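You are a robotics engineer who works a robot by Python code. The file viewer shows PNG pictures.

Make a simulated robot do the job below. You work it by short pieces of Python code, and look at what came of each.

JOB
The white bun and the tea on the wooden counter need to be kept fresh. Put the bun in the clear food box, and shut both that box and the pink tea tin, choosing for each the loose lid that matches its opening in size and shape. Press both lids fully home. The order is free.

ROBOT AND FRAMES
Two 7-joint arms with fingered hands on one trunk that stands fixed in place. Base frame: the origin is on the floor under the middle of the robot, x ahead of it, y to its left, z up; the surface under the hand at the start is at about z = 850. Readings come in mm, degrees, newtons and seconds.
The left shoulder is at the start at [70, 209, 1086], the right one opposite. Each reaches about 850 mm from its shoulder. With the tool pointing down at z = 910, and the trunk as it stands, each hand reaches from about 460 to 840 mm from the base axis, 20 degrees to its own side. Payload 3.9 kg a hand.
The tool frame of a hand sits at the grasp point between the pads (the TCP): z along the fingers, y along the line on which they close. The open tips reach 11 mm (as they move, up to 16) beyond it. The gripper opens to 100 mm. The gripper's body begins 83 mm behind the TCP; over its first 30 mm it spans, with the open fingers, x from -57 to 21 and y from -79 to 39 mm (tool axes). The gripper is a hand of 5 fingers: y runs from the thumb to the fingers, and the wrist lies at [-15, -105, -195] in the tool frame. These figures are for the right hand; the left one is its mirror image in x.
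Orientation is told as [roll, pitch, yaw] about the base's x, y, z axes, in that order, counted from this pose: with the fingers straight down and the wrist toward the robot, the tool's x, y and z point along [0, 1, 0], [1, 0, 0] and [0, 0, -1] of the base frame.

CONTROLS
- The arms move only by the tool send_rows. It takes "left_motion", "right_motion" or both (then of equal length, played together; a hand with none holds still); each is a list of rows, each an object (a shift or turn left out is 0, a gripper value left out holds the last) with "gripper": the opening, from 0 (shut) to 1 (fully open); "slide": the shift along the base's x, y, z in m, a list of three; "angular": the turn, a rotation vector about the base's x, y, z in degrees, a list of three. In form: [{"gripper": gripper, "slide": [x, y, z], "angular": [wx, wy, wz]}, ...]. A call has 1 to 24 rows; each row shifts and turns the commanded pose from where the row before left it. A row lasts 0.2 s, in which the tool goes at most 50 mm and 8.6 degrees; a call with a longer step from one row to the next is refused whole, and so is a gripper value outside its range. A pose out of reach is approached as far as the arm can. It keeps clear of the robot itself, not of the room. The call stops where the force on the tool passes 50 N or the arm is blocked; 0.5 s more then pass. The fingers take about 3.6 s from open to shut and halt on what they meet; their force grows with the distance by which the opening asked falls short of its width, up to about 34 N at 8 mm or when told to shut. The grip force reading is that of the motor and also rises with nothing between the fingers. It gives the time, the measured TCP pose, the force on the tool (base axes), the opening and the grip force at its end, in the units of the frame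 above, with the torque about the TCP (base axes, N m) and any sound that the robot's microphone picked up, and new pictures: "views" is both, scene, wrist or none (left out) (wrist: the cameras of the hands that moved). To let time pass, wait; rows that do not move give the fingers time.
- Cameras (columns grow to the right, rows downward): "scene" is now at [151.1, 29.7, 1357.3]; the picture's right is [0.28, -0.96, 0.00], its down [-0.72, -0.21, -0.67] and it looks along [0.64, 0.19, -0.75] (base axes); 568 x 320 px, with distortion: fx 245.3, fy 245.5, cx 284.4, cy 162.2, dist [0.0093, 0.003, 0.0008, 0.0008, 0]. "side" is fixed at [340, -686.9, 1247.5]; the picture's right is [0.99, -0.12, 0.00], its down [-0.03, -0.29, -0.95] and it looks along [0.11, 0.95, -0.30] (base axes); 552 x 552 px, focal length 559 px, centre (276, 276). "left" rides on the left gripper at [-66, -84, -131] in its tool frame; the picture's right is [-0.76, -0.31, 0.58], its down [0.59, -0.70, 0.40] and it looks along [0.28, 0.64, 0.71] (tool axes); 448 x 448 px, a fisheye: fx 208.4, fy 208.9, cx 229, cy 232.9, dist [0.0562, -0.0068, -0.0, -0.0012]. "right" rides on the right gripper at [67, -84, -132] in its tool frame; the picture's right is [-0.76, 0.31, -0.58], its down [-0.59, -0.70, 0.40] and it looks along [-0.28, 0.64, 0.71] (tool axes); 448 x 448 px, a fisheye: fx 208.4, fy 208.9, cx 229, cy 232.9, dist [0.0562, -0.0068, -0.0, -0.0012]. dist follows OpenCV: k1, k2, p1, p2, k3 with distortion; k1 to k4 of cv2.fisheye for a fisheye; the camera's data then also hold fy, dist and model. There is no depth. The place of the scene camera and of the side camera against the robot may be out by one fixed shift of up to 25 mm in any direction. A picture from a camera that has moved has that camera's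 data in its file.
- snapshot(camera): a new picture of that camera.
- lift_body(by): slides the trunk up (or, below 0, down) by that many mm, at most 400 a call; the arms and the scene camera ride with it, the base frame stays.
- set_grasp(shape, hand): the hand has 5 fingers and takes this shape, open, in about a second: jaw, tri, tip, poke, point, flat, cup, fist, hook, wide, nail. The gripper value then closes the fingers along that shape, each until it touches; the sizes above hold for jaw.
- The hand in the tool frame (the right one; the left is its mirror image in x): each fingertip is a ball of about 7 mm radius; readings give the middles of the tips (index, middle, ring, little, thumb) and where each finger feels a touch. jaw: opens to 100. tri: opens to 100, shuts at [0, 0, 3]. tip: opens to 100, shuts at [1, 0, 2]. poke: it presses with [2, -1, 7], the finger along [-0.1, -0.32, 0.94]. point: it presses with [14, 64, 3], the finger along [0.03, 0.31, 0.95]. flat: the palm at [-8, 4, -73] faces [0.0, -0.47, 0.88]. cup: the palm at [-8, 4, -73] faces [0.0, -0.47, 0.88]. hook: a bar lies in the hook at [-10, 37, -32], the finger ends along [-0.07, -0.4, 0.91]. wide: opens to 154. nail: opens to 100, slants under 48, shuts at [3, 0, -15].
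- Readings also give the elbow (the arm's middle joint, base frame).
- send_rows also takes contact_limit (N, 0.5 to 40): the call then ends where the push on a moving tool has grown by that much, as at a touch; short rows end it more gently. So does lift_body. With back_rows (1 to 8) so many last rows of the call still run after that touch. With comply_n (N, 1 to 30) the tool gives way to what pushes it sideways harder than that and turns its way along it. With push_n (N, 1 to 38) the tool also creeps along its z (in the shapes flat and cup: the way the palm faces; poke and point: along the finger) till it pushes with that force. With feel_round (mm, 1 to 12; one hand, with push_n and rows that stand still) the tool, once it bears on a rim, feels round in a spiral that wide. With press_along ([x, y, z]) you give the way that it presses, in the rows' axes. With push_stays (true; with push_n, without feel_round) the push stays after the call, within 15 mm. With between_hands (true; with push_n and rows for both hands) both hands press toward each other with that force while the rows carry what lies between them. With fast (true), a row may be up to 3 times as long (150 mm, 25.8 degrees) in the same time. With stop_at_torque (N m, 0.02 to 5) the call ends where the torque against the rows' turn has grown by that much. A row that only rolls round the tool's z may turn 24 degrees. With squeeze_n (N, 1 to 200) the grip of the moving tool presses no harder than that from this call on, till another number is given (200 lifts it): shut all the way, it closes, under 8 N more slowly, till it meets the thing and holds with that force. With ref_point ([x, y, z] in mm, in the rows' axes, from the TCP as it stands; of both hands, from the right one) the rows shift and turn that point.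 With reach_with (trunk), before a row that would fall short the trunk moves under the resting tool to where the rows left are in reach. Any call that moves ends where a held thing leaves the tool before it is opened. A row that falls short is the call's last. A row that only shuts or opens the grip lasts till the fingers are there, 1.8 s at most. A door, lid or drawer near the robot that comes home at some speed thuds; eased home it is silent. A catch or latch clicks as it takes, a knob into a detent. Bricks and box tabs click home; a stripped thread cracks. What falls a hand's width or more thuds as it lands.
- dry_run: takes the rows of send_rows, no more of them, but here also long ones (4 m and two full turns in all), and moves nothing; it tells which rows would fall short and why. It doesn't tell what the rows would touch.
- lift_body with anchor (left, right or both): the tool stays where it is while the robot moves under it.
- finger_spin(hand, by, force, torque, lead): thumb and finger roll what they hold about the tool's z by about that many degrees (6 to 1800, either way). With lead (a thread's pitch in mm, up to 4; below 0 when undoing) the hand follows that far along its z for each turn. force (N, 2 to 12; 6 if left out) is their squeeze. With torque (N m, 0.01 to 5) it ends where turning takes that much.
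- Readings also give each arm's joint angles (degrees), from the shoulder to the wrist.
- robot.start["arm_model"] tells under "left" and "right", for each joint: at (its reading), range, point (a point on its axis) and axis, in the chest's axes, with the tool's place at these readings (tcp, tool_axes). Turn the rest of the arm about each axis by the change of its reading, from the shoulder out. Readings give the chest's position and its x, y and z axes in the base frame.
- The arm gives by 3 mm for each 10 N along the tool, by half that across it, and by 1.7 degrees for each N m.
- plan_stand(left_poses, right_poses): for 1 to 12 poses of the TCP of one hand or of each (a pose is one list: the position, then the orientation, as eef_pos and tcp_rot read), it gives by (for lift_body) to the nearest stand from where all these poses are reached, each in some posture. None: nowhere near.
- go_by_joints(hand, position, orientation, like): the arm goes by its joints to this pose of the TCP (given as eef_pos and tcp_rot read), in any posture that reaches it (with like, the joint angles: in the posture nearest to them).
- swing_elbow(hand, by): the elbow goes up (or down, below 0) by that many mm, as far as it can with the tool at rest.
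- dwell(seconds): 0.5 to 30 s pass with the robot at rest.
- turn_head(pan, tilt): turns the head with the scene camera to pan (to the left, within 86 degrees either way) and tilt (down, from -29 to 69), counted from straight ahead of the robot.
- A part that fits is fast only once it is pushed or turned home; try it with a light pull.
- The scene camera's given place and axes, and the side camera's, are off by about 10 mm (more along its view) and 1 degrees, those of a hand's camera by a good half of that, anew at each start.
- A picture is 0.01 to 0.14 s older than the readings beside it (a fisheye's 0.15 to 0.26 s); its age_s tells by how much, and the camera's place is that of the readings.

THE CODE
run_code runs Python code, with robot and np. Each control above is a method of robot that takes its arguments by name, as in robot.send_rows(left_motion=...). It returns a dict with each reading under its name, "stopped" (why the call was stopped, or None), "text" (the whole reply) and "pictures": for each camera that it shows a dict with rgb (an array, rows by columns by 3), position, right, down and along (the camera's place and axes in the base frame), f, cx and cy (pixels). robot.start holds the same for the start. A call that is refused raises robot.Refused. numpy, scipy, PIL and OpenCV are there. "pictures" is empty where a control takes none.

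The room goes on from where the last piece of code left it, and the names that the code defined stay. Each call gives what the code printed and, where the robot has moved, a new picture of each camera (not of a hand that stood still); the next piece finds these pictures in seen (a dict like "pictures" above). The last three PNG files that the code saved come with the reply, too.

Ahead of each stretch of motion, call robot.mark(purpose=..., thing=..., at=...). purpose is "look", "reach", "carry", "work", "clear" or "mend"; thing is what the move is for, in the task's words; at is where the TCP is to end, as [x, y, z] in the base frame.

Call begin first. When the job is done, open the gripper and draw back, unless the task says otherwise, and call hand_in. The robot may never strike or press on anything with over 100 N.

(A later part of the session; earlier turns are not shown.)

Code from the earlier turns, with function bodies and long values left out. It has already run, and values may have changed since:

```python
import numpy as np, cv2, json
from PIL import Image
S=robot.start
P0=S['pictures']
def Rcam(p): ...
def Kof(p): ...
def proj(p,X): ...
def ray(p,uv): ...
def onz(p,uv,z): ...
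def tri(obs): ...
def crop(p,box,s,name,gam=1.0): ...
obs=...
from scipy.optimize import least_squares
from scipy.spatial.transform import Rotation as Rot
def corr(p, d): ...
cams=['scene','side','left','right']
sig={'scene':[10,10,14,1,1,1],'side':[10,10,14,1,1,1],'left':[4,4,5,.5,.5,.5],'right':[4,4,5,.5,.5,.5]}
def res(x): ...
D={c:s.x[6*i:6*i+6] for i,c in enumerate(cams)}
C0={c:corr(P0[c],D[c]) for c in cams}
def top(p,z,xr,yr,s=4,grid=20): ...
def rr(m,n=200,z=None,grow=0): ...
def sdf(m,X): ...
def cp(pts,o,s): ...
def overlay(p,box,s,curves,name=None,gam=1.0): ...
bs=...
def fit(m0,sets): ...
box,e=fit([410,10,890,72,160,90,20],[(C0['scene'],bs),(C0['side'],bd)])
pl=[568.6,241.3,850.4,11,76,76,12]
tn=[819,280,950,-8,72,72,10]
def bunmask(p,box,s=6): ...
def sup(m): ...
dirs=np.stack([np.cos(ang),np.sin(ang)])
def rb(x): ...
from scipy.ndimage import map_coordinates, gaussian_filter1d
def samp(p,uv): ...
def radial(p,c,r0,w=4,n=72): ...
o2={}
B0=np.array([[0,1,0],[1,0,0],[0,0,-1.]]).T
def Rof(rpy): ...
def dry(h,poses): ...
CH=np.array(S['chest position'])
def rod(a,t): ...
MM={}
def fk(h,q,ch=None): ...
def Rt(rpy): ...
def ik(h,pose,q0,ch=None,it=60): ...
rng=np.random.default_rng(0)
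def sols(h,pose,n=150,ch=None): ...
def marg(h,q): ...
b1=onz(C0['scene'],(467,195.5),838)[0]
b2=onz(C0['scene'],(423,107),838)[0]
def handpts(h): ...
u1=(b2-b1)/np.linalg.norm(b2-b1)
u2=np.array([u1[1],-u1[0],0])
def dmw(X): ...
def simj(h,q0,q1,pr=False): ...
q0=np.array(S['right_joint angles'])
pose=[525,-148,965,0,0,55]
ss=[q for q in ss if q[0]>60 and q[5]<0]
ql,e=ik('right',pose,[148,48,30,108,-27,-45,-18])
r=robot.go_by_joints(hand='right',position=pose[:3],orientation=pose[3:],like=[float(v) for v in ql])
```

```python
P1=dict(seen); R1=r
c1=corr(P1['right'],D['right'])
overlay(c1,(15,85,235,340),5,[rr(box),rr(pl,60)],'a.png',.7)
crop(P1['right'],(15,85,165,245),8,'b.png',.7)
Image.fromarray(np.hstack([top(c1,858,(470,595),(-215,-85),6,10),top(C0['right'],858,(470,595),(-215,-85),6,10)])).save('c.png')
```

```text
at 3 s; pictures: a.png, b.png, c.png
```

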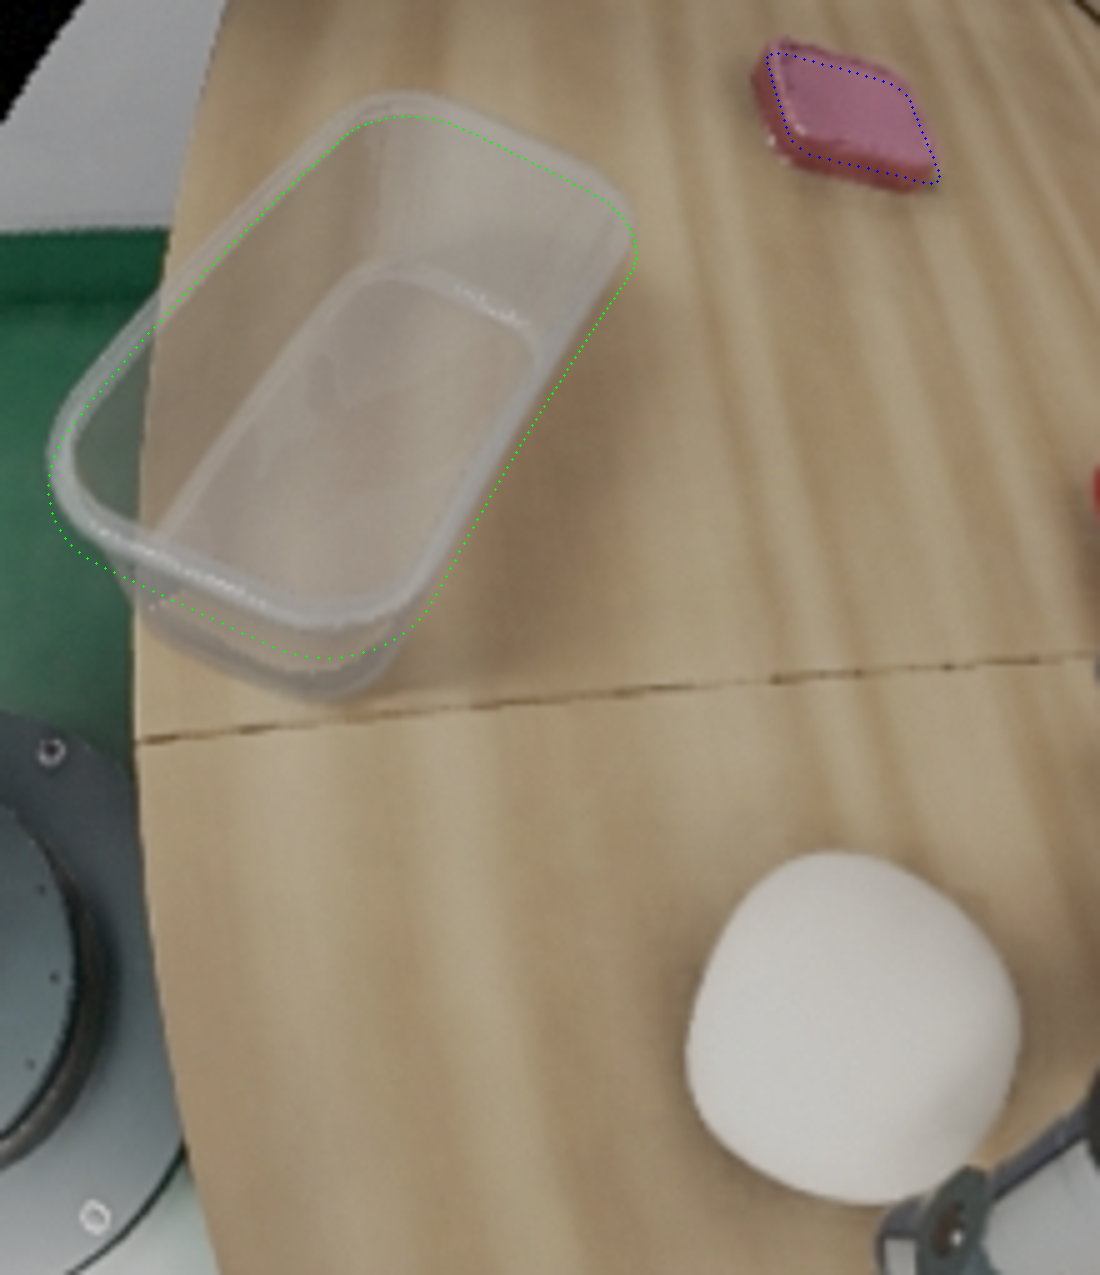

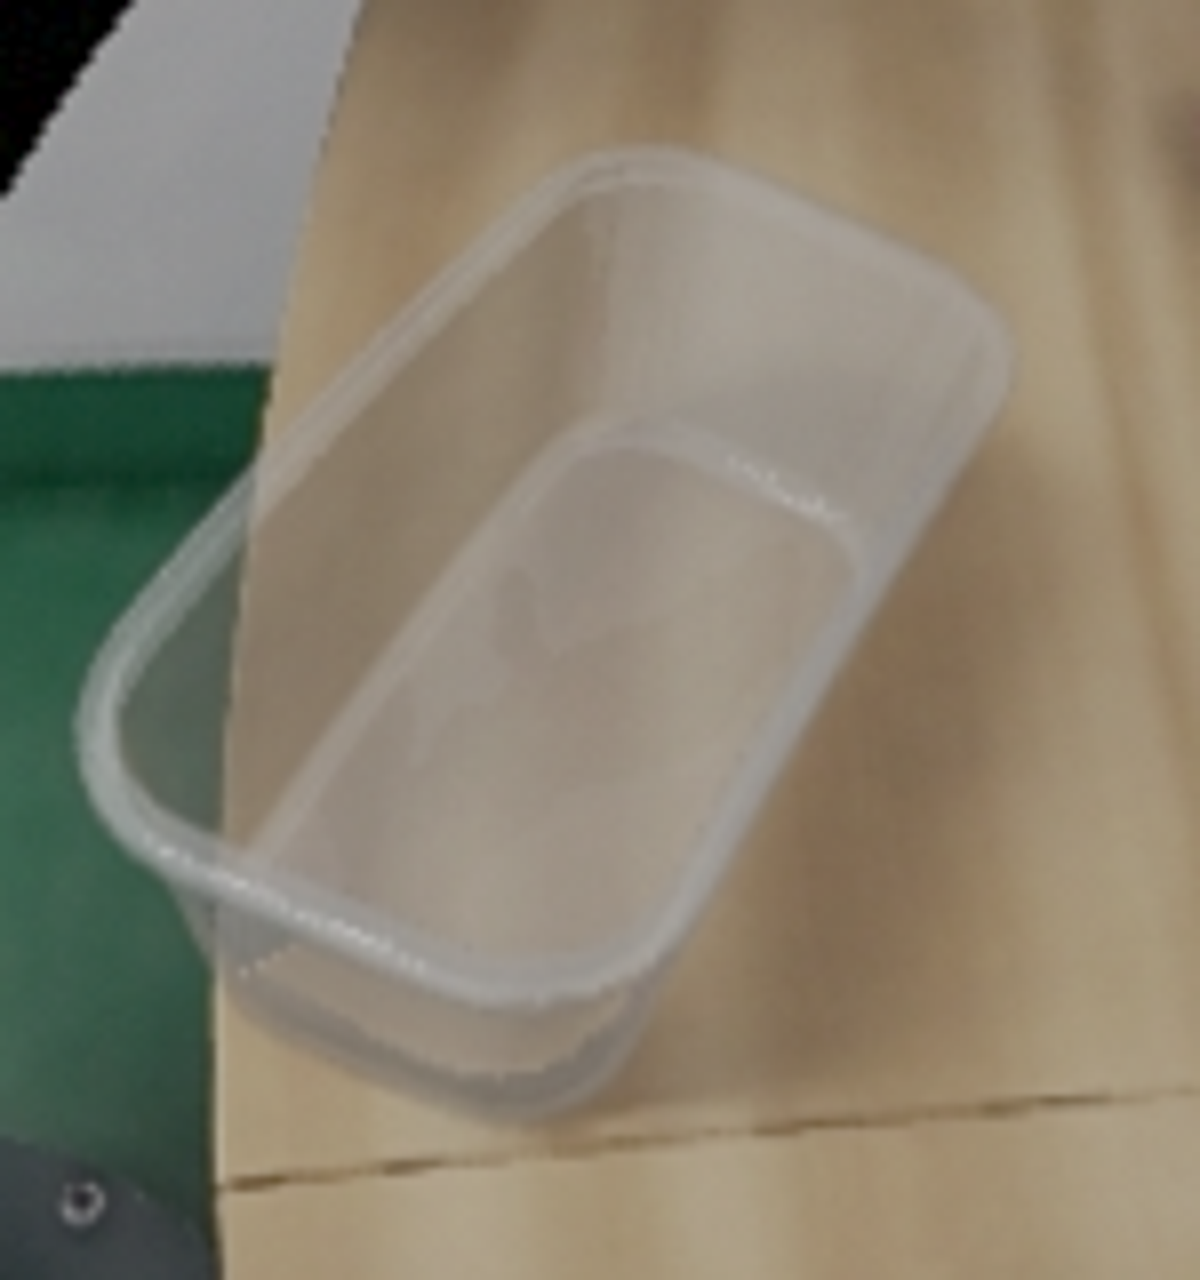

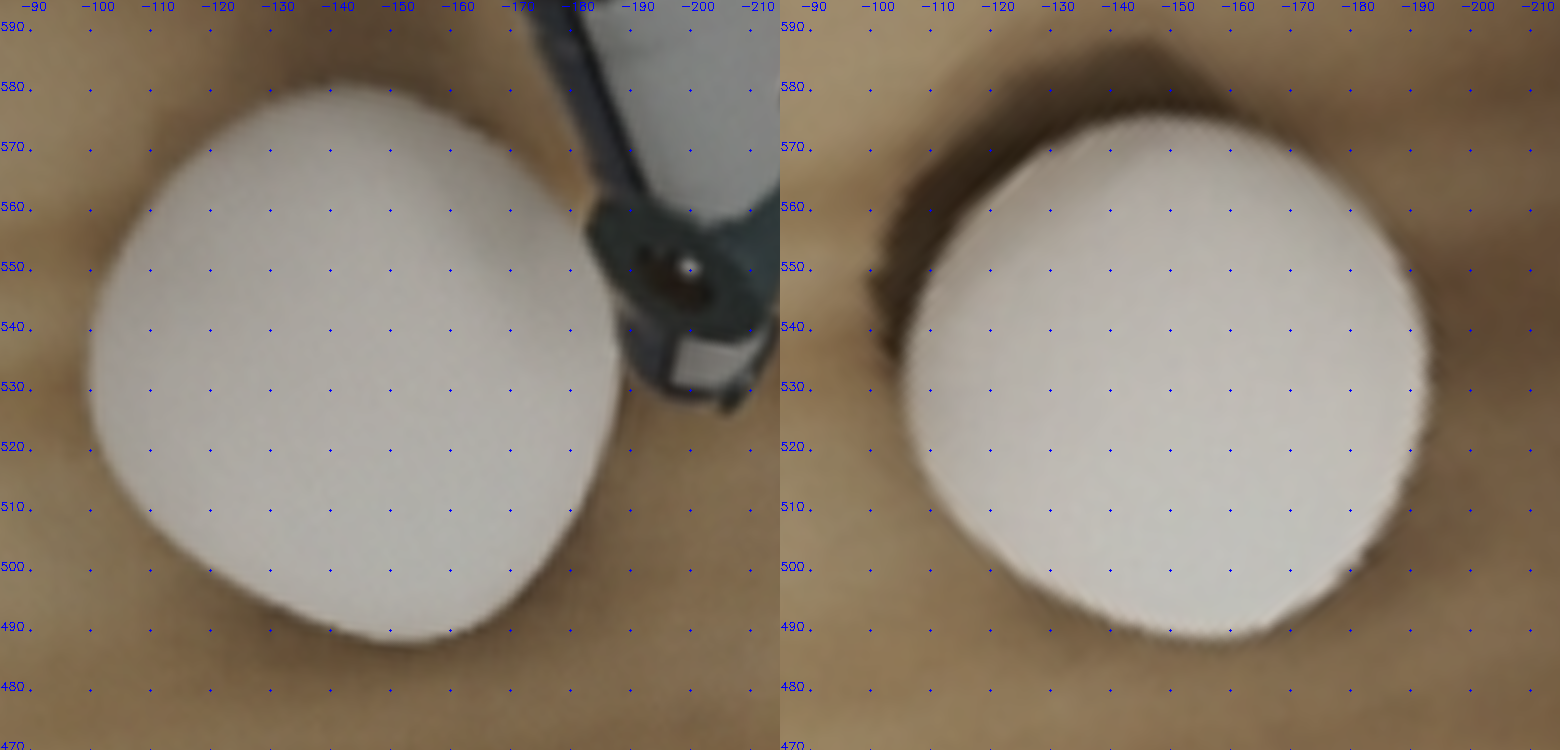

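```python
sn=robot.snapshot(camera='right'); pn=sn['pictures']['right']; print(pn['position'],P1['right']['position'],pn['age_s'])
g=lambda p: cv2.cvtColor(p['rgb'],cv2.COLOR_RGB2GRAY).astype(np.float32)
print(cv2.phaseCorrelate(g(pn)[80:330,30:230],g(P1['right'])[80:330,30:230]))
def tips(R,h): return np.array(R[h+'_eef_pos'])+np.array(R[h+'_fingertips'])@Rt(R[h+'_tcp_rot']).T
def ball(X,p,r=7):
    out=[]
    for x in np.atleast_2d(X):
        d=x-p['position']; d/=np.linalg.norm(d); a=np.cross(d,[0,0,1]); a/=np.linalg.norm(a); b=np.cross(d,a)
        out+=[x]+[x+r*(np.cos(t)*a+np.sin(t)*b) for t in np.linspace(0,6.28,16)]
    return np.array(out)
cs=corr(P1['side'],D['side']); cc=corr(P1['scene'],D['scene'])
a=overlay(cs,(330,320,450,420),7,[ball(tips(R1,'right'),cs)],None,.6)
b=overlay(C0['side'],(365,190,525,290),7,[ball(tips(S,'right'),cs)],None,.6)
Image.fromarray(np.hstack([a,b])).save('a.png')
a=overlay(c1,(175,180,305,360),6,[ball(tips(R1,'right'),c1)],None,.5)
b=overlay(C0['left'],(160,185,290,365),6,[ball(tips(S,'left'),C0['left'])],None,.5)
Image.fromarray(np.hstack([a,b])).save('b.png')
crop(pn,(150,40,330,260),6,'c.png',.7)
```

```text
[ 420.9 -179.  1093.9] [ 420.9 -179.  1093.9] 0.221
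((0.008480496813518812, -0.02688392167682707), 0.9979436042785644)
at 3 s; pictures: a.png, b.png, c.png
```

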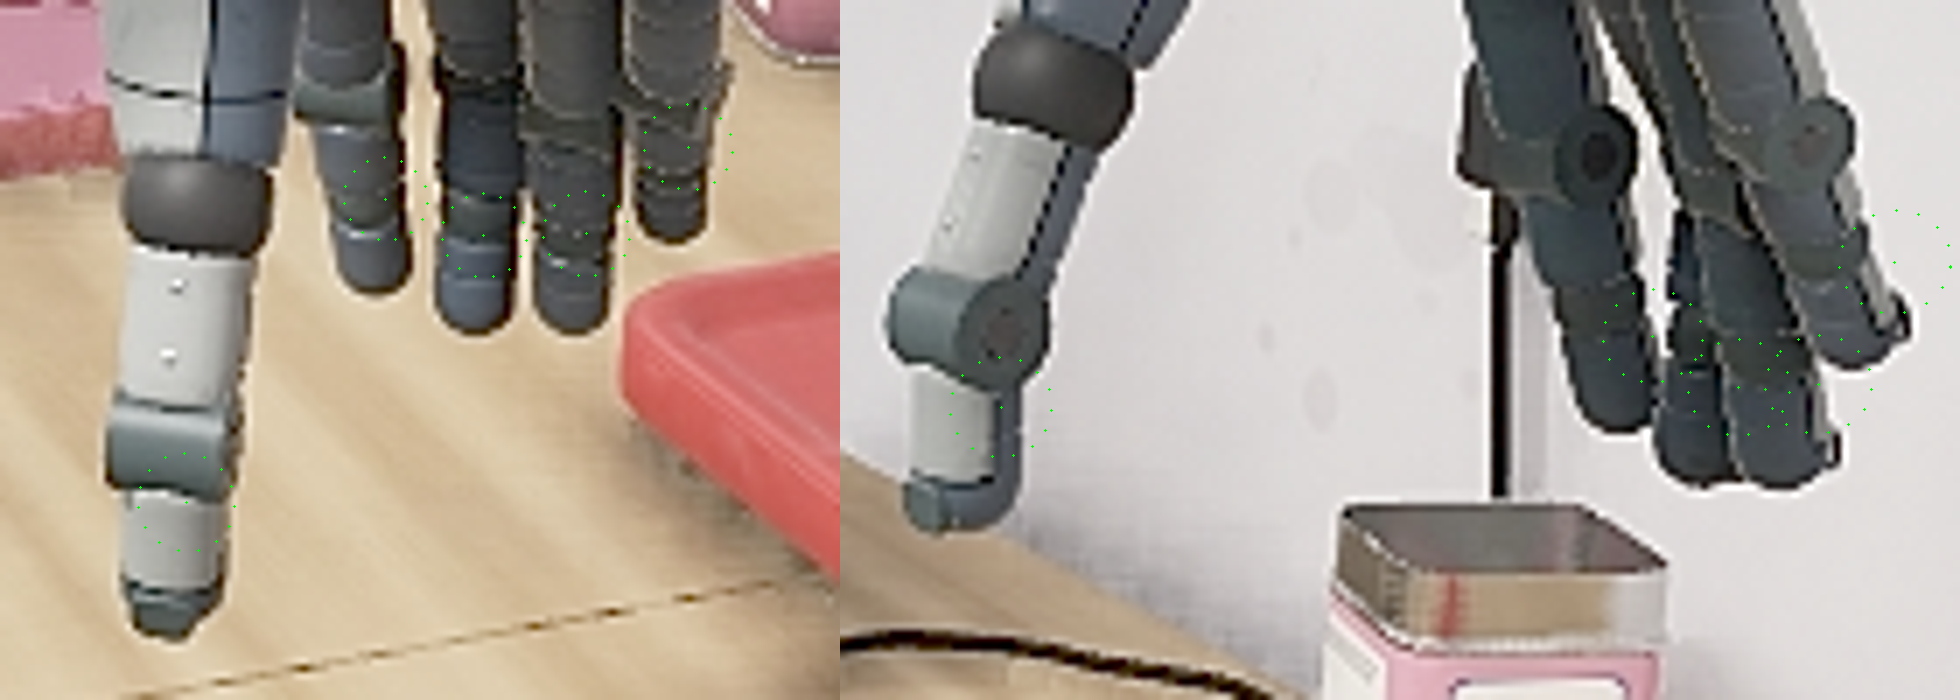

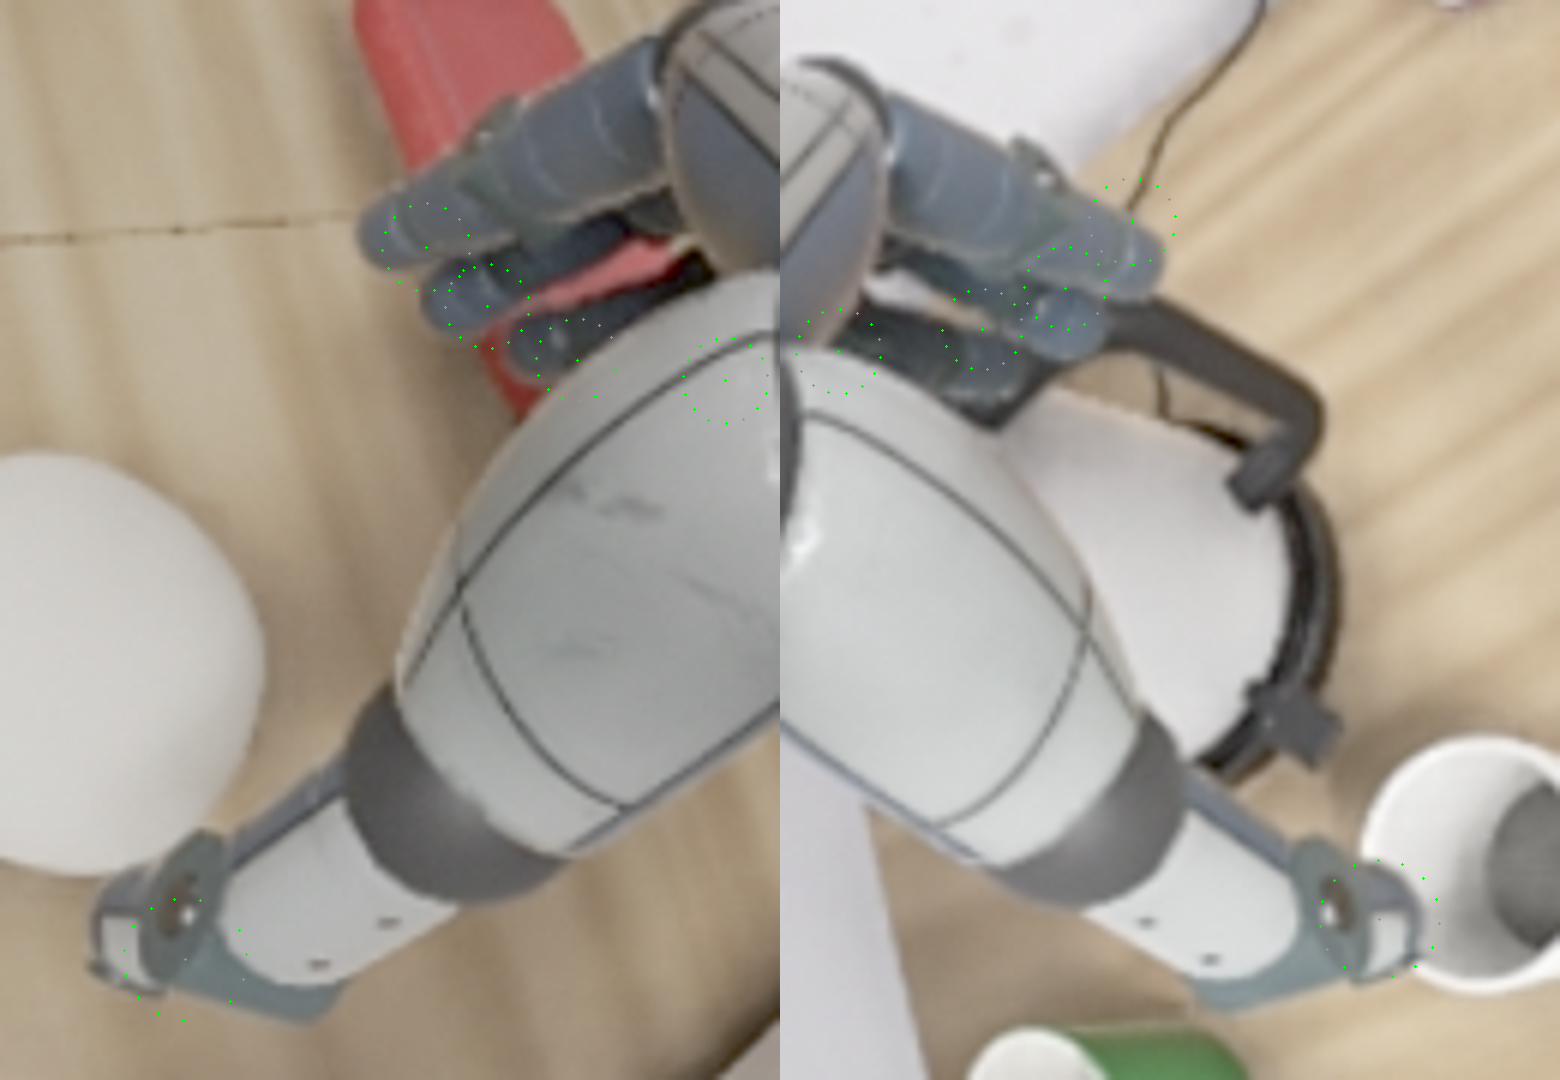

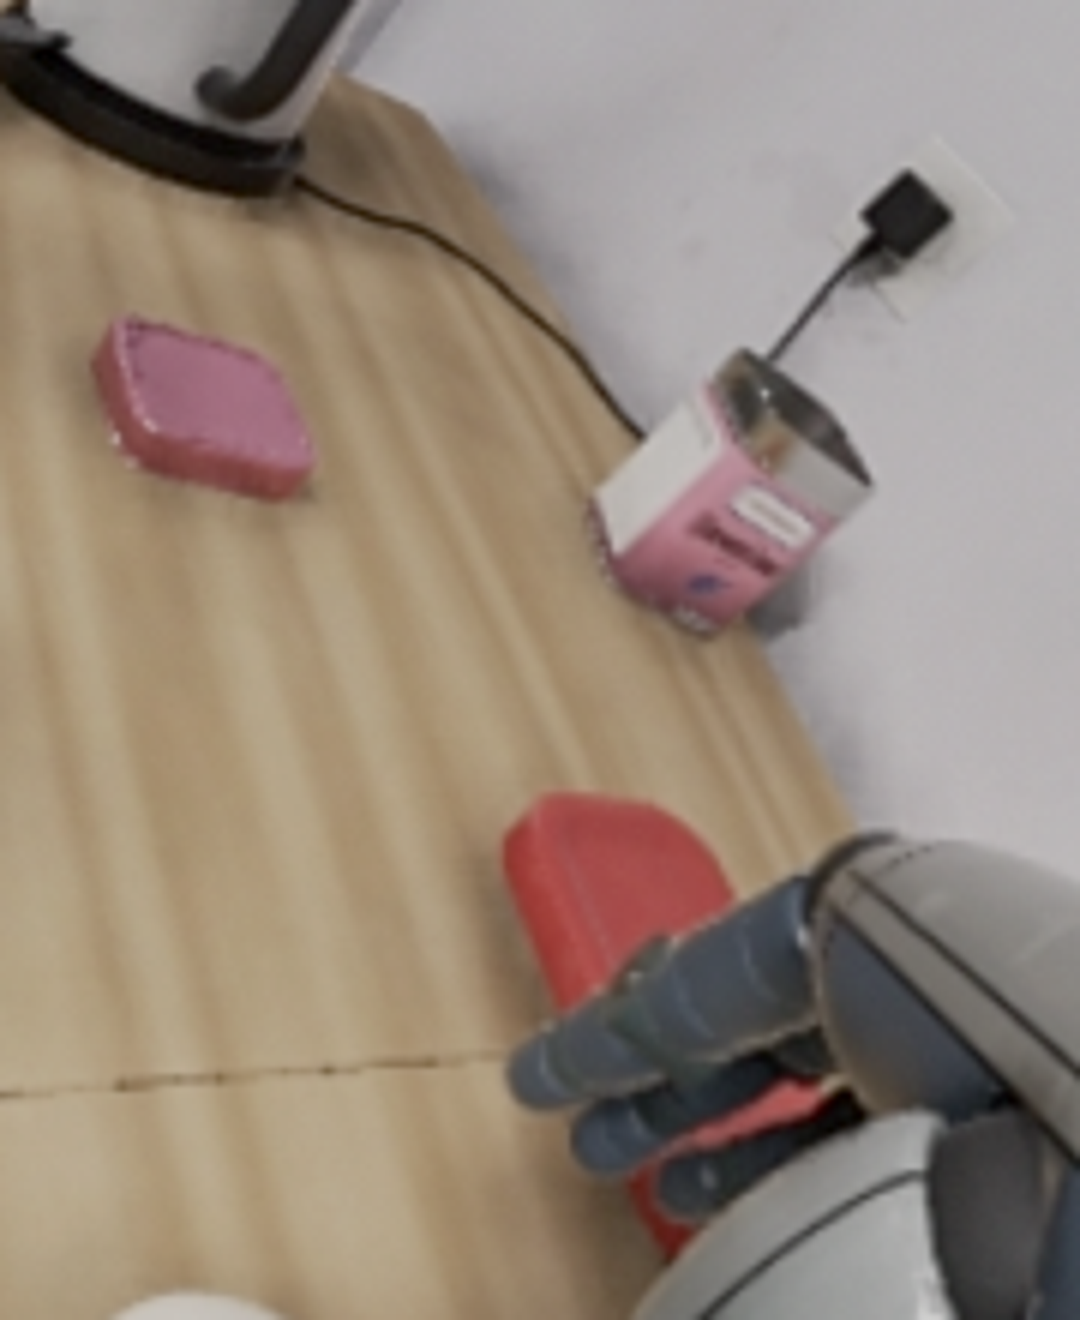

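```python
V={'sc0':('scene',P0['scene']),'sd0':('side',P0['side']),'l0':('left',P0['left']),'r0':('right',P0['right']),'r1':('right',pn)}
def view(v): return corr(V[v][1],D[V[v][0]])
PT={k:{dict(scene='sc0',side='sd0',left='l0',right='r0')[c]:np.array(uv)-.5 for c,uv in obs[k].items()} for k in ('seamw','seamf','tin')}
PT['seamf']['r1']=cp((222,1187),(15,85),8)
PT['tin']['r1']=cp((803,416),(150,40),6)
KN=[('sd0',tips(R1,'right'),cp([(371,253),(473,292),(571,291),(671,203),(172,590)],(330,320),7),1.5),
('sd0',tips(S,'right'),cp([(776,388),(855,441),(940,442),(1012,320),(128,482)],(365,190),7),1.5),
('r1',tips(R1,'right')[[0,1,2,4]],cp([(398,230),(460,297),(545,342),(145,930)],(175,180),6),1.5),
('l0',tips(S,'left')[[0,1,2,4]],cp([(347,262),(286,324),(205,368),(588,920)],(160,185),6),1.5)]
def redsil(p,bx,th,s=6,step=14,excl=None):
    im=bunmask(p,bx,s); f=(im[...,0]-im[...,1])/(im[...,0]+im[...,1]+20)
    m=cv2.morphologyEx((f>th).astype(np.uint8),cv2.MORPH_CLOSE,np.ones((9,9),np.uint8))
    cs,_=cv2.findContours(m,cv2.RETR_EXTERNAL,cv2.CHAIN_APPROX_NONE); ct=max(cs,key=cv2.contourArea)[::step,0]
    return (ct+0.5)/s-0.5+np.array(bx[:2])
def refine(p,uv,w=2.0):
    t=np.roll(uv,-2,0)-np.roll(uv,2,0); t/=np.linalg.norm(t,axis=1)[:,None]; n=np.stack([t[:,1],-t[:,0]],1); s_=np.arange(-w-1,w+1,.1)
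    q=uv[:,None]+n[:,None]*s_[None,:,None]; g=np.linalg.norm(gaussian_filter1d(samp(p,q),4,axis=1,order=1),axis=2); g[:,abs(s_)>w]=0
    return q[np.arange(len(uv)),g.argmax(1)]
ED=[]
for v,bx in (('sc0',(305,118,385,165)),('r0',(92,160,188,245)),('l0',(338,115,412,178)),('sd0',(410,348,530,435))):
    uv=refine(V[v][1],redsil(V[v][1],bx,.27,step=20),1.0)
    if v=='sd0': uv=uv[(uv[:,0]<520)&~((uv[:,0]>492)&(uv[:,1]>405))]
    if v=='l0': uv=uv[~((uv[:,0]<364)&(uv[:,1]>153))]
    ED.append(['rl',v,uv,0.7])
br1=cp([(650,144),(590,155),(540,188),(430,282),(330,382),(240,480),(150,590),(95,665),(76,735),(95,810),(150,865),(250,918),(370,968),(480,1002),(580,1000),(660,965),(720,870),(800,720),(880,600),(960,480),(1008,400),(1012,340),(970,285),(880,235),(780,186),(710,155)],(15,85),8)
bd=cp([(490,118),(400,130),(345,170),(250,305),(160,440),(92,545),(110,600),(200,645),(350,672),(560,700),(680,682),(760,630),(850,440),(915,285),(937,205),(900,165),(800,143),(650,128)],(200,330),10)
bl0=cp([(1300,685),(1200,703),(1140,722),(1112,770),(1120,850),(1142,930),(1180,978),(1230,990),(1300,980)],(228,100),6)
br0=cp([(20,762),(50,790),(90,890),(130,995),(170,1100),(176,1140),(150,1178),(90,1212)],(0,50),4)
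ED+=[['box','sc0',bs,.5],['box','sd0',bd,.6],['box','r1',br1,.5],['box','l0',bl0,.5],['box','r0',br0,.6]]
ED+=[['pl','r1',cp([(135,317),(108,330),(92,370),(105,420),(135,462),(200,485),(270,500),(305,488),(316,455),(298,405),(265,360),(200,334)],(150,40),6),.6],
['pl','l0',cp([(590,678),(550,692),(500,733),(459,775),(470,820),(510,875),(560,914),(600,898),(650,858),(693,810),(685,770),(640,715)],(228,100),6),.5],
['pl','sd0',cp([(600,316),(540,320),(480,327),(471,350),(475,378),(510,415),(540,423),(600,417),(660,407),(672,385),(668,362),(630,325)],(190,240),4),.7],
['pl','sc0',cp([(200,512),(250,512),(300,514),(318,535),(314,590),(302,628),(270,638),(220,636),(178,632),(165,605),(172,560),(183,525)],(200,50),5),.5],
['pl','r0',cp([(95,360),(60,376),(20,408),(0,440),(25,485),(65,521),(110,495),(155,458),(167,425),(135,388)],(0,50),4),.6],
['tn','sd0',cp([(995,88),(1050,87),(1120,88),(1150,103),(1172,122),(1150,129),(1090,129),(1035,128),(1008,112),(987,94)],(190,240),4),.7],
['tn','l0',cp([(245,239),(200,259),(150,292),(135,315),(145,352),(165,382),(220,355),(278,318),(280,290),(265,255)],(228,100),6),.6],
['tn','r0',cp([(385,95),(420,90),(460,88),(490,115),(510,138),(480,148),(425,151),(395,128),(373,103)],(0,50),4),.6],
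['tn','sc0',cp([(290,118),(330,123),(370,131),(376,145),(355,172),(335,191),(290,184),(245,175),(242,160),(265,135)],(200,50),5),.6]]
# object: [cx,cy,ztop,yaw,L,W,r,h]
OB={'box':np.r_[box,4],'rl':np.r_[724,-5,862,101,168,96,26,14],'pl':np.r_[pl,17],'tn':np.r_[tn,0.]}
BEV={'box':1.2,'rl':3,'pl':2,'tn':0}
def silres(m,p,uv,bev):
    def f(uv):
        d=ray(p,uv); o=p['position']; best=np.full(len(uv),1e9)
        lev=[(0,bev),(bev*.3,bev*.3)]+[(z,0) for z in np.linspace(bev,max(m[7],bev),5)] if bev else [(0,0)]
        for dz,ins in lev:
            X=o+d*((m[2]-dz-o[2])/d[:,2])[:,None]; best=np.minimum(best,sdf(m[:7],X)+ins)
        return best
    a=f(uv); gx=(f(uv+[.3,0])-a)/.3; gy=(f(uv+[0,.3])-a)/.3
    return a/np.maximum(np.hypot(gx,gy),1e-3)
def seam(p,a,b,n=12,w=3):
    a=np.array(a,float);b=np.array(b,float); out=[]
    for t in np.linspace(0,1,n):
        X=a+(b-a)*t; u=proj(p,X)[0]; d=proj(p,X+(b-a)*.01)[0]-u; d/=np.linalg.norm(d); nn=np.array([d[1],-d[0]]); s_=np.arange(-w,w,.1)
        q=u+nn*s_[:,None,None]+d*np.arange(-3,3.1,1)[None,:,None]; v=samp(p,q).mean((1,2)); out.append(u+nn*s_[gaussian_filter1d(v,3).argmin()])
    return np.array(out)
sa=np.array([362.4,-78.7,833.6]); sb=np.array([945.2,38.4,833.7]); L=lambda t:sa+(sb-sa)*t
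SE=[('sc0',np.r_[seam(view('sc0'),L(.22),L(.5),6),seam(view('sc0'),L(.8),L(.95),3)]),('r0',np.r_[seam(view('r0'),L(.1),L(.5),6),seam(view('r0'),L(.8),L(.95),3)]),
('l0',np.r_[seam(view('l0'),L(.25),L(.5),5),seam(view('l0'),L(.8),L(.95),3)]),('sd0',seam(view('sd0'),L(.12),L(.5),6,5)),('r1',seam(view('r1'),L(.03),L(.45),8,8))]
def BA(loss='soft_l1'):
    global D,OB,ZT,SM,PX
    on=list(OB); pnm=list(PT)
    def un(x):
        d={c:x[6*i:6*i+6] for i,c in enumerate(cams)}; k=24
        o={n:x[k+8*i:k+8*i+8] for i,n in enumerate(on)}; k+=8*len(on)
        P={n:x[k+3*i:k+3*i+3] for i,n in enumerate(pnm)}; return d,o,P,x[-3:]
    def f(x,rep=False):
        d,o,P,(zt,sy,sk)=un(x); C={v:corr(V[v][1],d[V[v][0]]) for v in V}; r=[d[c]/sig[c] for c in cams]
        for n in PT:
            for v,uv in PT[n].items():
                e=proj(C[v],P[n])[0]-uv; r.append(e/.8)
                if rep: print(n,v,e,end='; ')
            if n.startswith('seam'): r.append([(P[n][2]-zt)/1.])
        for v,X,uv,s_ in KN:
            e=proj(C[v],X)-uv; r.append(e.ravel()/s_)
            if rep: print('\nKN',v,e.mean(0),e.std(0),end='')
        for n,v,uv,s_ in ED:
            e=silres(o[n],C[v],uv,BEV[n]); r.append(e/s_)
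            if rep: print('\n',n,v,round(e.mean(),2),round(e.std(),2),end='')
        for v,uv in SE:
            X=onz(C[v],uv,zt); e=X[:,1]-(sy+sk/100*(X[:,0]-600)); r.append(e/1.0)
            if rep: print('\nseam',v,e,end='')
        for n in on:
            r.append([(o[n][7]-H0[n][0])/H0[n][1]])
            if n[:2] in('pl','tn'): r.append([(o[n][4]-o[n][5])/1.])
        for a,b in SAME: r.append((o[a][[2,4,5,6,7]]-o[b][[2,4,5,6,7]])/.05)
        return np.concatenate(r)
    x0=np.concatenate([D[c] for c in cams]+[OB[n] for n in on]+[PX[n] for n in pnm]+[[ZT],SM])
    s=least_squares(f,x0,loss=loss,max_nfev=40); D,OB,PX,t=un(s.x); ZT=t[0]; SM=t[1:]
    return lambda: f(s.x,True)
H0={'box':(4,1),'rl':(14,4),'pl':(17,4),'tn':(0,.1)}; SAME=[]
PX={'seamw':sb,'seamf':sa,'tin':np.array([819,280,950.])}; ZT=834; SM=[-31,20]
rep=BA(); rep(); print(); print(D,OB,PX,ZT,sep='\n')
```

```text
seamw sc0 [0.  0.9]; seamw r0 [ 0.3 -0.3]; seamw l0 [-0.1  0.1]; seamf sc0 [ 0.1 -0.4]; seamf sd0 [-0.2 -0.1]; seamf r0 [-0.7  0.1]; seamf r1 [0.2 0.4]; tin sc0 [ 0.2 -0.3]; tin sd0 [-0.6  0.1]; tin r0 [-0.   0.4]; tin l0 [-0.5  0.1]; tin r1 [1.  0.3]; 
KN sd0 [ 0.1 -0.8] [0.2 1.3]
KN sd0 [0.5 0.2] [0.4 0.5]
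KN r1 [-0.1 -0.2] [0.9 1.1]
KN l0 [-0.  -0.1] [0.2 0.9]
 rl sc0 -0.08 0.28
 rl r0 0.07 0.23
 rl l0 -0.13 0.27
 rl sd0 0.04 0.14
 box sc0 0.0 0.35
 box sd0 -0.03 0.42
 box r1 -0.04 0.36
 box l0 0.19 0.3
 box r0 -0.09 0.62
 pl r1 0.01 0.28
 pl l0 0.06 0.17
 pl sd0 0.18 0.43
 pl sc0 -0.1 0.13
 pl r0 -0.18 0.55
 tn sd0 0.2 0.17
 tn l0 -0.07 0.2
 tn r0 -0.07 0.28
 tn sc0 0.07 0.18
seam sc0 [-0.1 -0.1 -0.4 -0.2  0.3 -0.8 -0.2  0.1  0.5]
seam r0 [-0.3 -0.  -0.1 -0.2 -0.2  0.3  0.3 -0.2  0.2]
seam l0 [-0.1 -0.2 -0.  -0.1 -0.2 -0.4  0.3  0.2]
seam sd0 [ 7.7 -0.4 -0.7 -0.4 -0.2 -0.4]
seam r1 [ 0.1  4.4  0.3  0.2  0.5  0.2 -0.   0. ]
{'scene': array([ 11.5, -19.2,   6.2,  -0.7,   0.6,   1.3]), 'side': array([ 9.6, -1.3, -7.5,  0.4,  0.3,  0. ]), 'left': array([ -0.6,  -2.9, -11.8,   0.2,   0.3,   0.3]), 'right': array([ 2.8,  1.1, -5.8, -0.4,  0.3,  0.1])}
{'box': array([403.7,   6.1, 909.3,  70.8, 160.8,  89.8,  25.3,   5.1]), 'rl': array([717. , -10.8, 875.1, 100.9, 170.3,  97.9,  29.8,  16.9]), 'pl': array([566.8, 235.1, 866.8,  11.9,  77.6,  77.6,  17.7,  16.8]), 'tn': array([815.7, 271.7, 962.9,  -5.1,  70.8,  70.6,  12.9,  -0. ])}
{'seamw': array([934.3,  30.5, 849. ]), 'seamf': array([361.5, -80.4, 848.7]), 'tin': array([814.5, 271.3, 962.1])}
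848.8827867442012
at 3 s; pictures: none, as the robot has not moved
```

```python
o3={'sc0':o2['scene'],'r0':o2['right'],'sd0':o2['side']}
o3['r1']=radial(pn,np.array([185,290.]),lambda A:np.full_like(A,33.),5)
k=~((o3['r1'][:,0]>190)&(o3['r1'][:,1]>314)); o3['r1']=o3['r1'][k]
u,v=np.meshgrid(np.linspace(-np.pi,np.pi,120),np.linspace(-np.pi/2,np.pi/2,61)); U=np.stack([np.cos(v)*np.cos(u),np.cos(v)*np.sin(u),np.sin(v)],-1).reshape(-1,3)
ex=[(i,j,k) for i in range(5) for j in range(5) for k in range(5) if i+j+k in(2,3,4)]
Bm=np.stack([U[:,0]**i*U[:,1]**j*U[:,2]**k for i,j,k in ex],1)
def bunX(x): return x[:3]+U*np.array([x[3],x[3],x[4]])*(1+Bm@x[5:])[:,None]
Cv={v:view(v) for v in o3}
def rb2(x):
    X=bunX(x); r=[x[5:]/.12,[(X[:,2].min()-ZT)/1.]]
    for v in o3:
        e=((proj(Cv[v],X))@dirs).max(0)-(o3[v]@dirs).max(0); r.append(e/.5)
    return np.concatenate(r)
s=least_squares(rb2,np.r_[528,-150,870,42,22,np.zeros(len(ex))],loss='soft_l1'); BX=bunX(s.x); print(s.x[:5],s.cost,BX.min(0),BX.max(0))
for a in range(-90,90,10):
    d=np.array([np.cos(np.radians(a)),np.sin(np.radians(a))]); w=BX[:,:2]@d; print(a,round(w.max()-w.min(),1),round(BX[w.argmax(),2]),round(BX[w.argmin(),2]),end=' | ')
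def topo(p,m,z,hw,hl,s=5,gam=.7):
    a,b=np.meshgrid(np.arange(-hw,hw,1/s),np.arange(hl,-hl,-1/s)); y=np.radians(m[3])
    X=np.stack([m[0]+b*np.cos(y)+a*np.sin(y),m[1]+b*np.sin(y)-a*np.cos(y),np.full(a.shape,z)],-1); uv=proj(p,X.reshape(-1,3)).astype(np.float32)
    im=cv2.remap((255*(p['rgb']/255.)**gam).astype(np.uint8),uv[:,0].reshape(a.shape),uv[:,1].reshape(a.shape),cv2.INTER_CUBIC)
    for i in range(-(hw//10)*10,hw,10):
        cv2.putText(im,str(i),(int((i+hw)*s)-10,10),0,.35,(0,0,255),1)
        for j in range(-(hl//10)*10,hl,10): cv2.circle(im,(int((i+hw)*s),int((hl-j)*s)),1,(0,0,255),-1)
    for j in range(-(hl//10)*10,hl,10): cv2.putText(im,str(j),(0,int((hl-j)*s)+4),0,.35,(0,0,255),1)
    return im
Image.fromarray(np.hstack([topo(view('r1'),OB['box'],909,60,100),topo(view('sc0'),OB['box'],909,60,100,gam=1.2),topo(view('r1'),OB['box'],853,60,100)])).save('a.png')
```

```text
[ 527.3 -155.8  872.9   44.7   25.4] 28.302901375609054 [ 486.2 -191.5  848.7] [ 570.8 -108.1  896.5]
-90 83.4 877 873 | -80 83.3 871 874 | -70 83.7 868 874 | -60 83.7 867 874 | -50 83.3 867 876 | -40 82.6 867 875 | -30 82.1 868 875 | -20 82.5 868 875 | -10 83.7 869 874 | 0 84.6 870 873 | 10 85.2 872 874 | 20 85.2 873 874 | 30 84.7 873 875 | 40 84.0 873 875 | 50 83.5 873 878 | 60 83.4 873 879 | 70 83.4 873 879 | 80 83.5 873 878 |
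at 3 s; pictures: a.png
```

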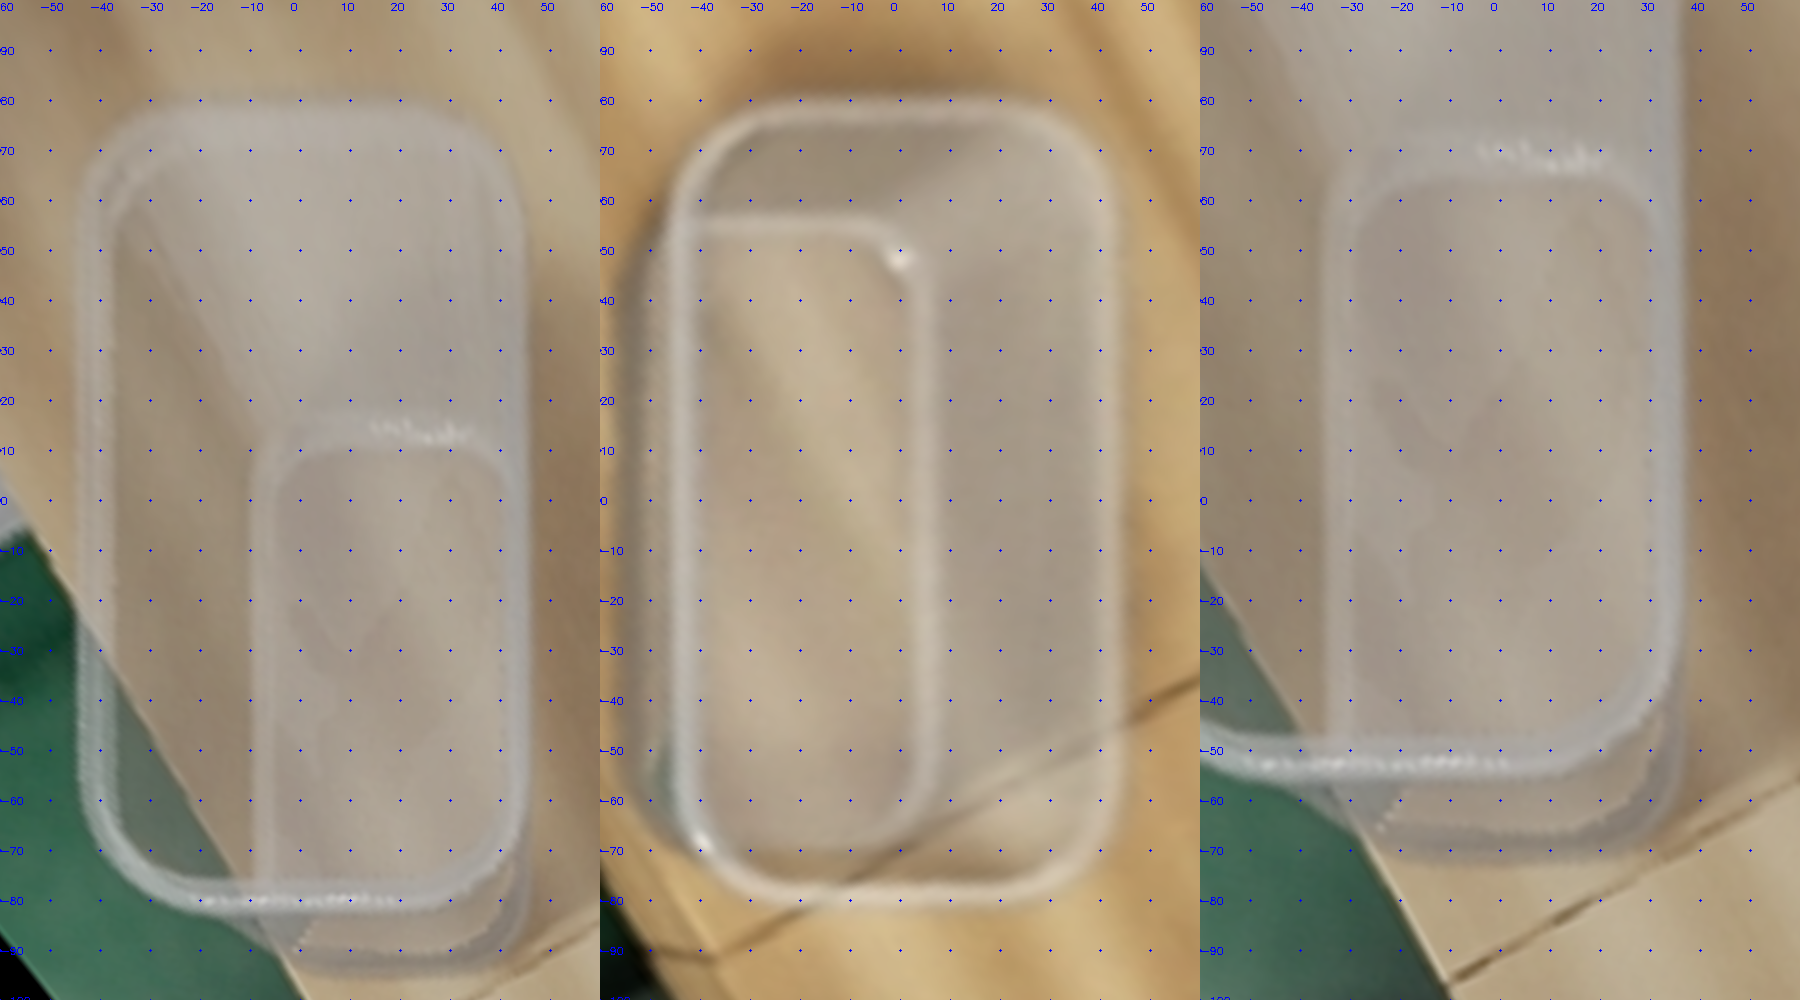

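```python
def show(r,h):
    print(r['stopped'],'t',r['time'])
    for l in r['text'].split('\n'):
        if not l.startswith(('left_' if h=='right' else 'right_','time','chest axes','head','trunk')): print(l)
r=robot.set_grasp(shape='tri',hand='right'); show(r,'right')
```

```text
None t 4.3
right_eef_pos: [524.9, -147.3, 964.8]
right_tcp_rot: [0.0, 0.0, 54.9]
right_contact_force: [0.1, 0.3, 0.3]
right_ft_torque: [0.02, 0.01, -0.01]
right_grip_width: 99.6
right_grip_force: 0.0
right_shape: tri
right_fingertips: [[8.3, 55.0, 0.1], [-8.4, 56.6, 3.9], [-24.2, -15.5, -35.3], [-35.1, -13.7, -42.3], [0.1, -58.2, 3.2]]
right_joint angles: [148.4, 48.1, 30.7, 108.5, -28.6, -44.8, -18.2]
right_elbow: [199.4, -414.7, 1248.5]
chest position: [-1.1, -0.5, 1086.3]
at 4 s; pictures: scene, side
```

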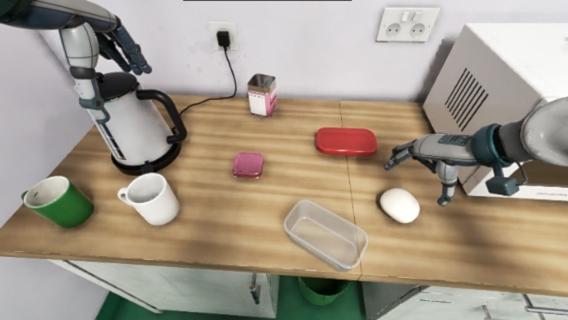

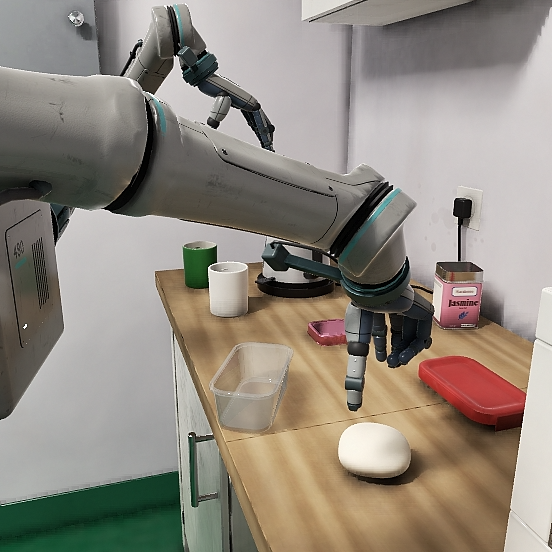

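```python
bc=(BX.max(0)+BX.min(0))/2; print(bc)
def seat(az,tilt,wt=81,wb=71):
    X=(BX[::3]-bc)@Rot.from_euler('z',-az,degrees=True).as_matrix().T@Rot.from_euler('x',tilt,degrees=True).as_matrix().T
    z=X[:,2]-X[:,2].min()
    for lift in np.arange(1.5,60,.5):
        zz=z+lift; k=zz<=60; hw=(wb+(wt-wb)*zz[k]/60)/2
        if (X[k,1]-hw).max()+(-X[k,1]-hw).max()<=0: break
    return zz.max(),np.ptp(X[:,1]),np.ptp(z)
for az in (30,45,60,75,90):
    print(az,[(t,)+tuple(int(round(v)) for v in seat(az,t)) for t in (-45,-35,-25,-15,0,15,25,35,45)])
d=np.array([np.cos(np.radians(60)),np.sin(np.radians(60))]); n=np.array([-d[1],d[0]])
print(d*((BX[:,:2]@d).max()+(BX[:,:2]@d).min())/2+n*((BX[:,:2]@n).max()+(BX[:,:2]@n).min())/2)
pp=robot.snapshot(camera='right')['pictures']['right']
crop(pp,(140,160,340,360),5,'a.png',.6); crop(seen['side'],(325,280,455,490),5,'b.png',.6)
```

```text
[ 528.5 -149.8  872.6]
30 [(-45, 67, 72, 66), (-35, 71, 77, 60), (-25, 88, 81, 54), (-15, 92, 83, 50), (0, 89, 84, 48), (15, 78, 80, 52), (25, 60, 76, 58), (35, 67, 71, 65), (45, 73, 66, 72)]
45 [(-45, 66, 72, 65), (-35, 69, 77, 60), (-25, 87, 81, 55), (-15, 91, 83, 51), (0, 88, 83, 48), (15, 73, 79, 52), (25, 60, 74, 58), (35, 67, 70, 65), (45, 73, 65, 72)]
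60 [(-45, 68, 71, 67), (-35, 66, 77, 62), (-25, 85, 80, 57), (-15, 90, 82, 52), (0, 87, 82, 48), (15, 69, 78, 52), (25, 60, 75, 58), (35, 67, 71, 65), (45, 73, 67, 71)]
75 [(-45, 71, 71, 69), (-35, 67, 77, 64), (-25, 85, 80, 58), (-15, 91, 83, 53), (0, 90, 83, 48), (15, 82, 80, 52), (25, 68, 77, 58), (35, 66, 74, 65), (45, 73, 69, 71)]
90 [(-45, 73, 71, 71), (-35, 70, 77, 65), (-25, 87, 81, 59), (-15, 91, 84, 54), (0, 92, 85, 48), (15, 87, 82, 52), (25, 81, 80, 58), (35, 66, 76, 65), (45, 73, 71, 71)]
[ 529.7 -152.1]
at 4 s; pictures: a.png, b.png
```

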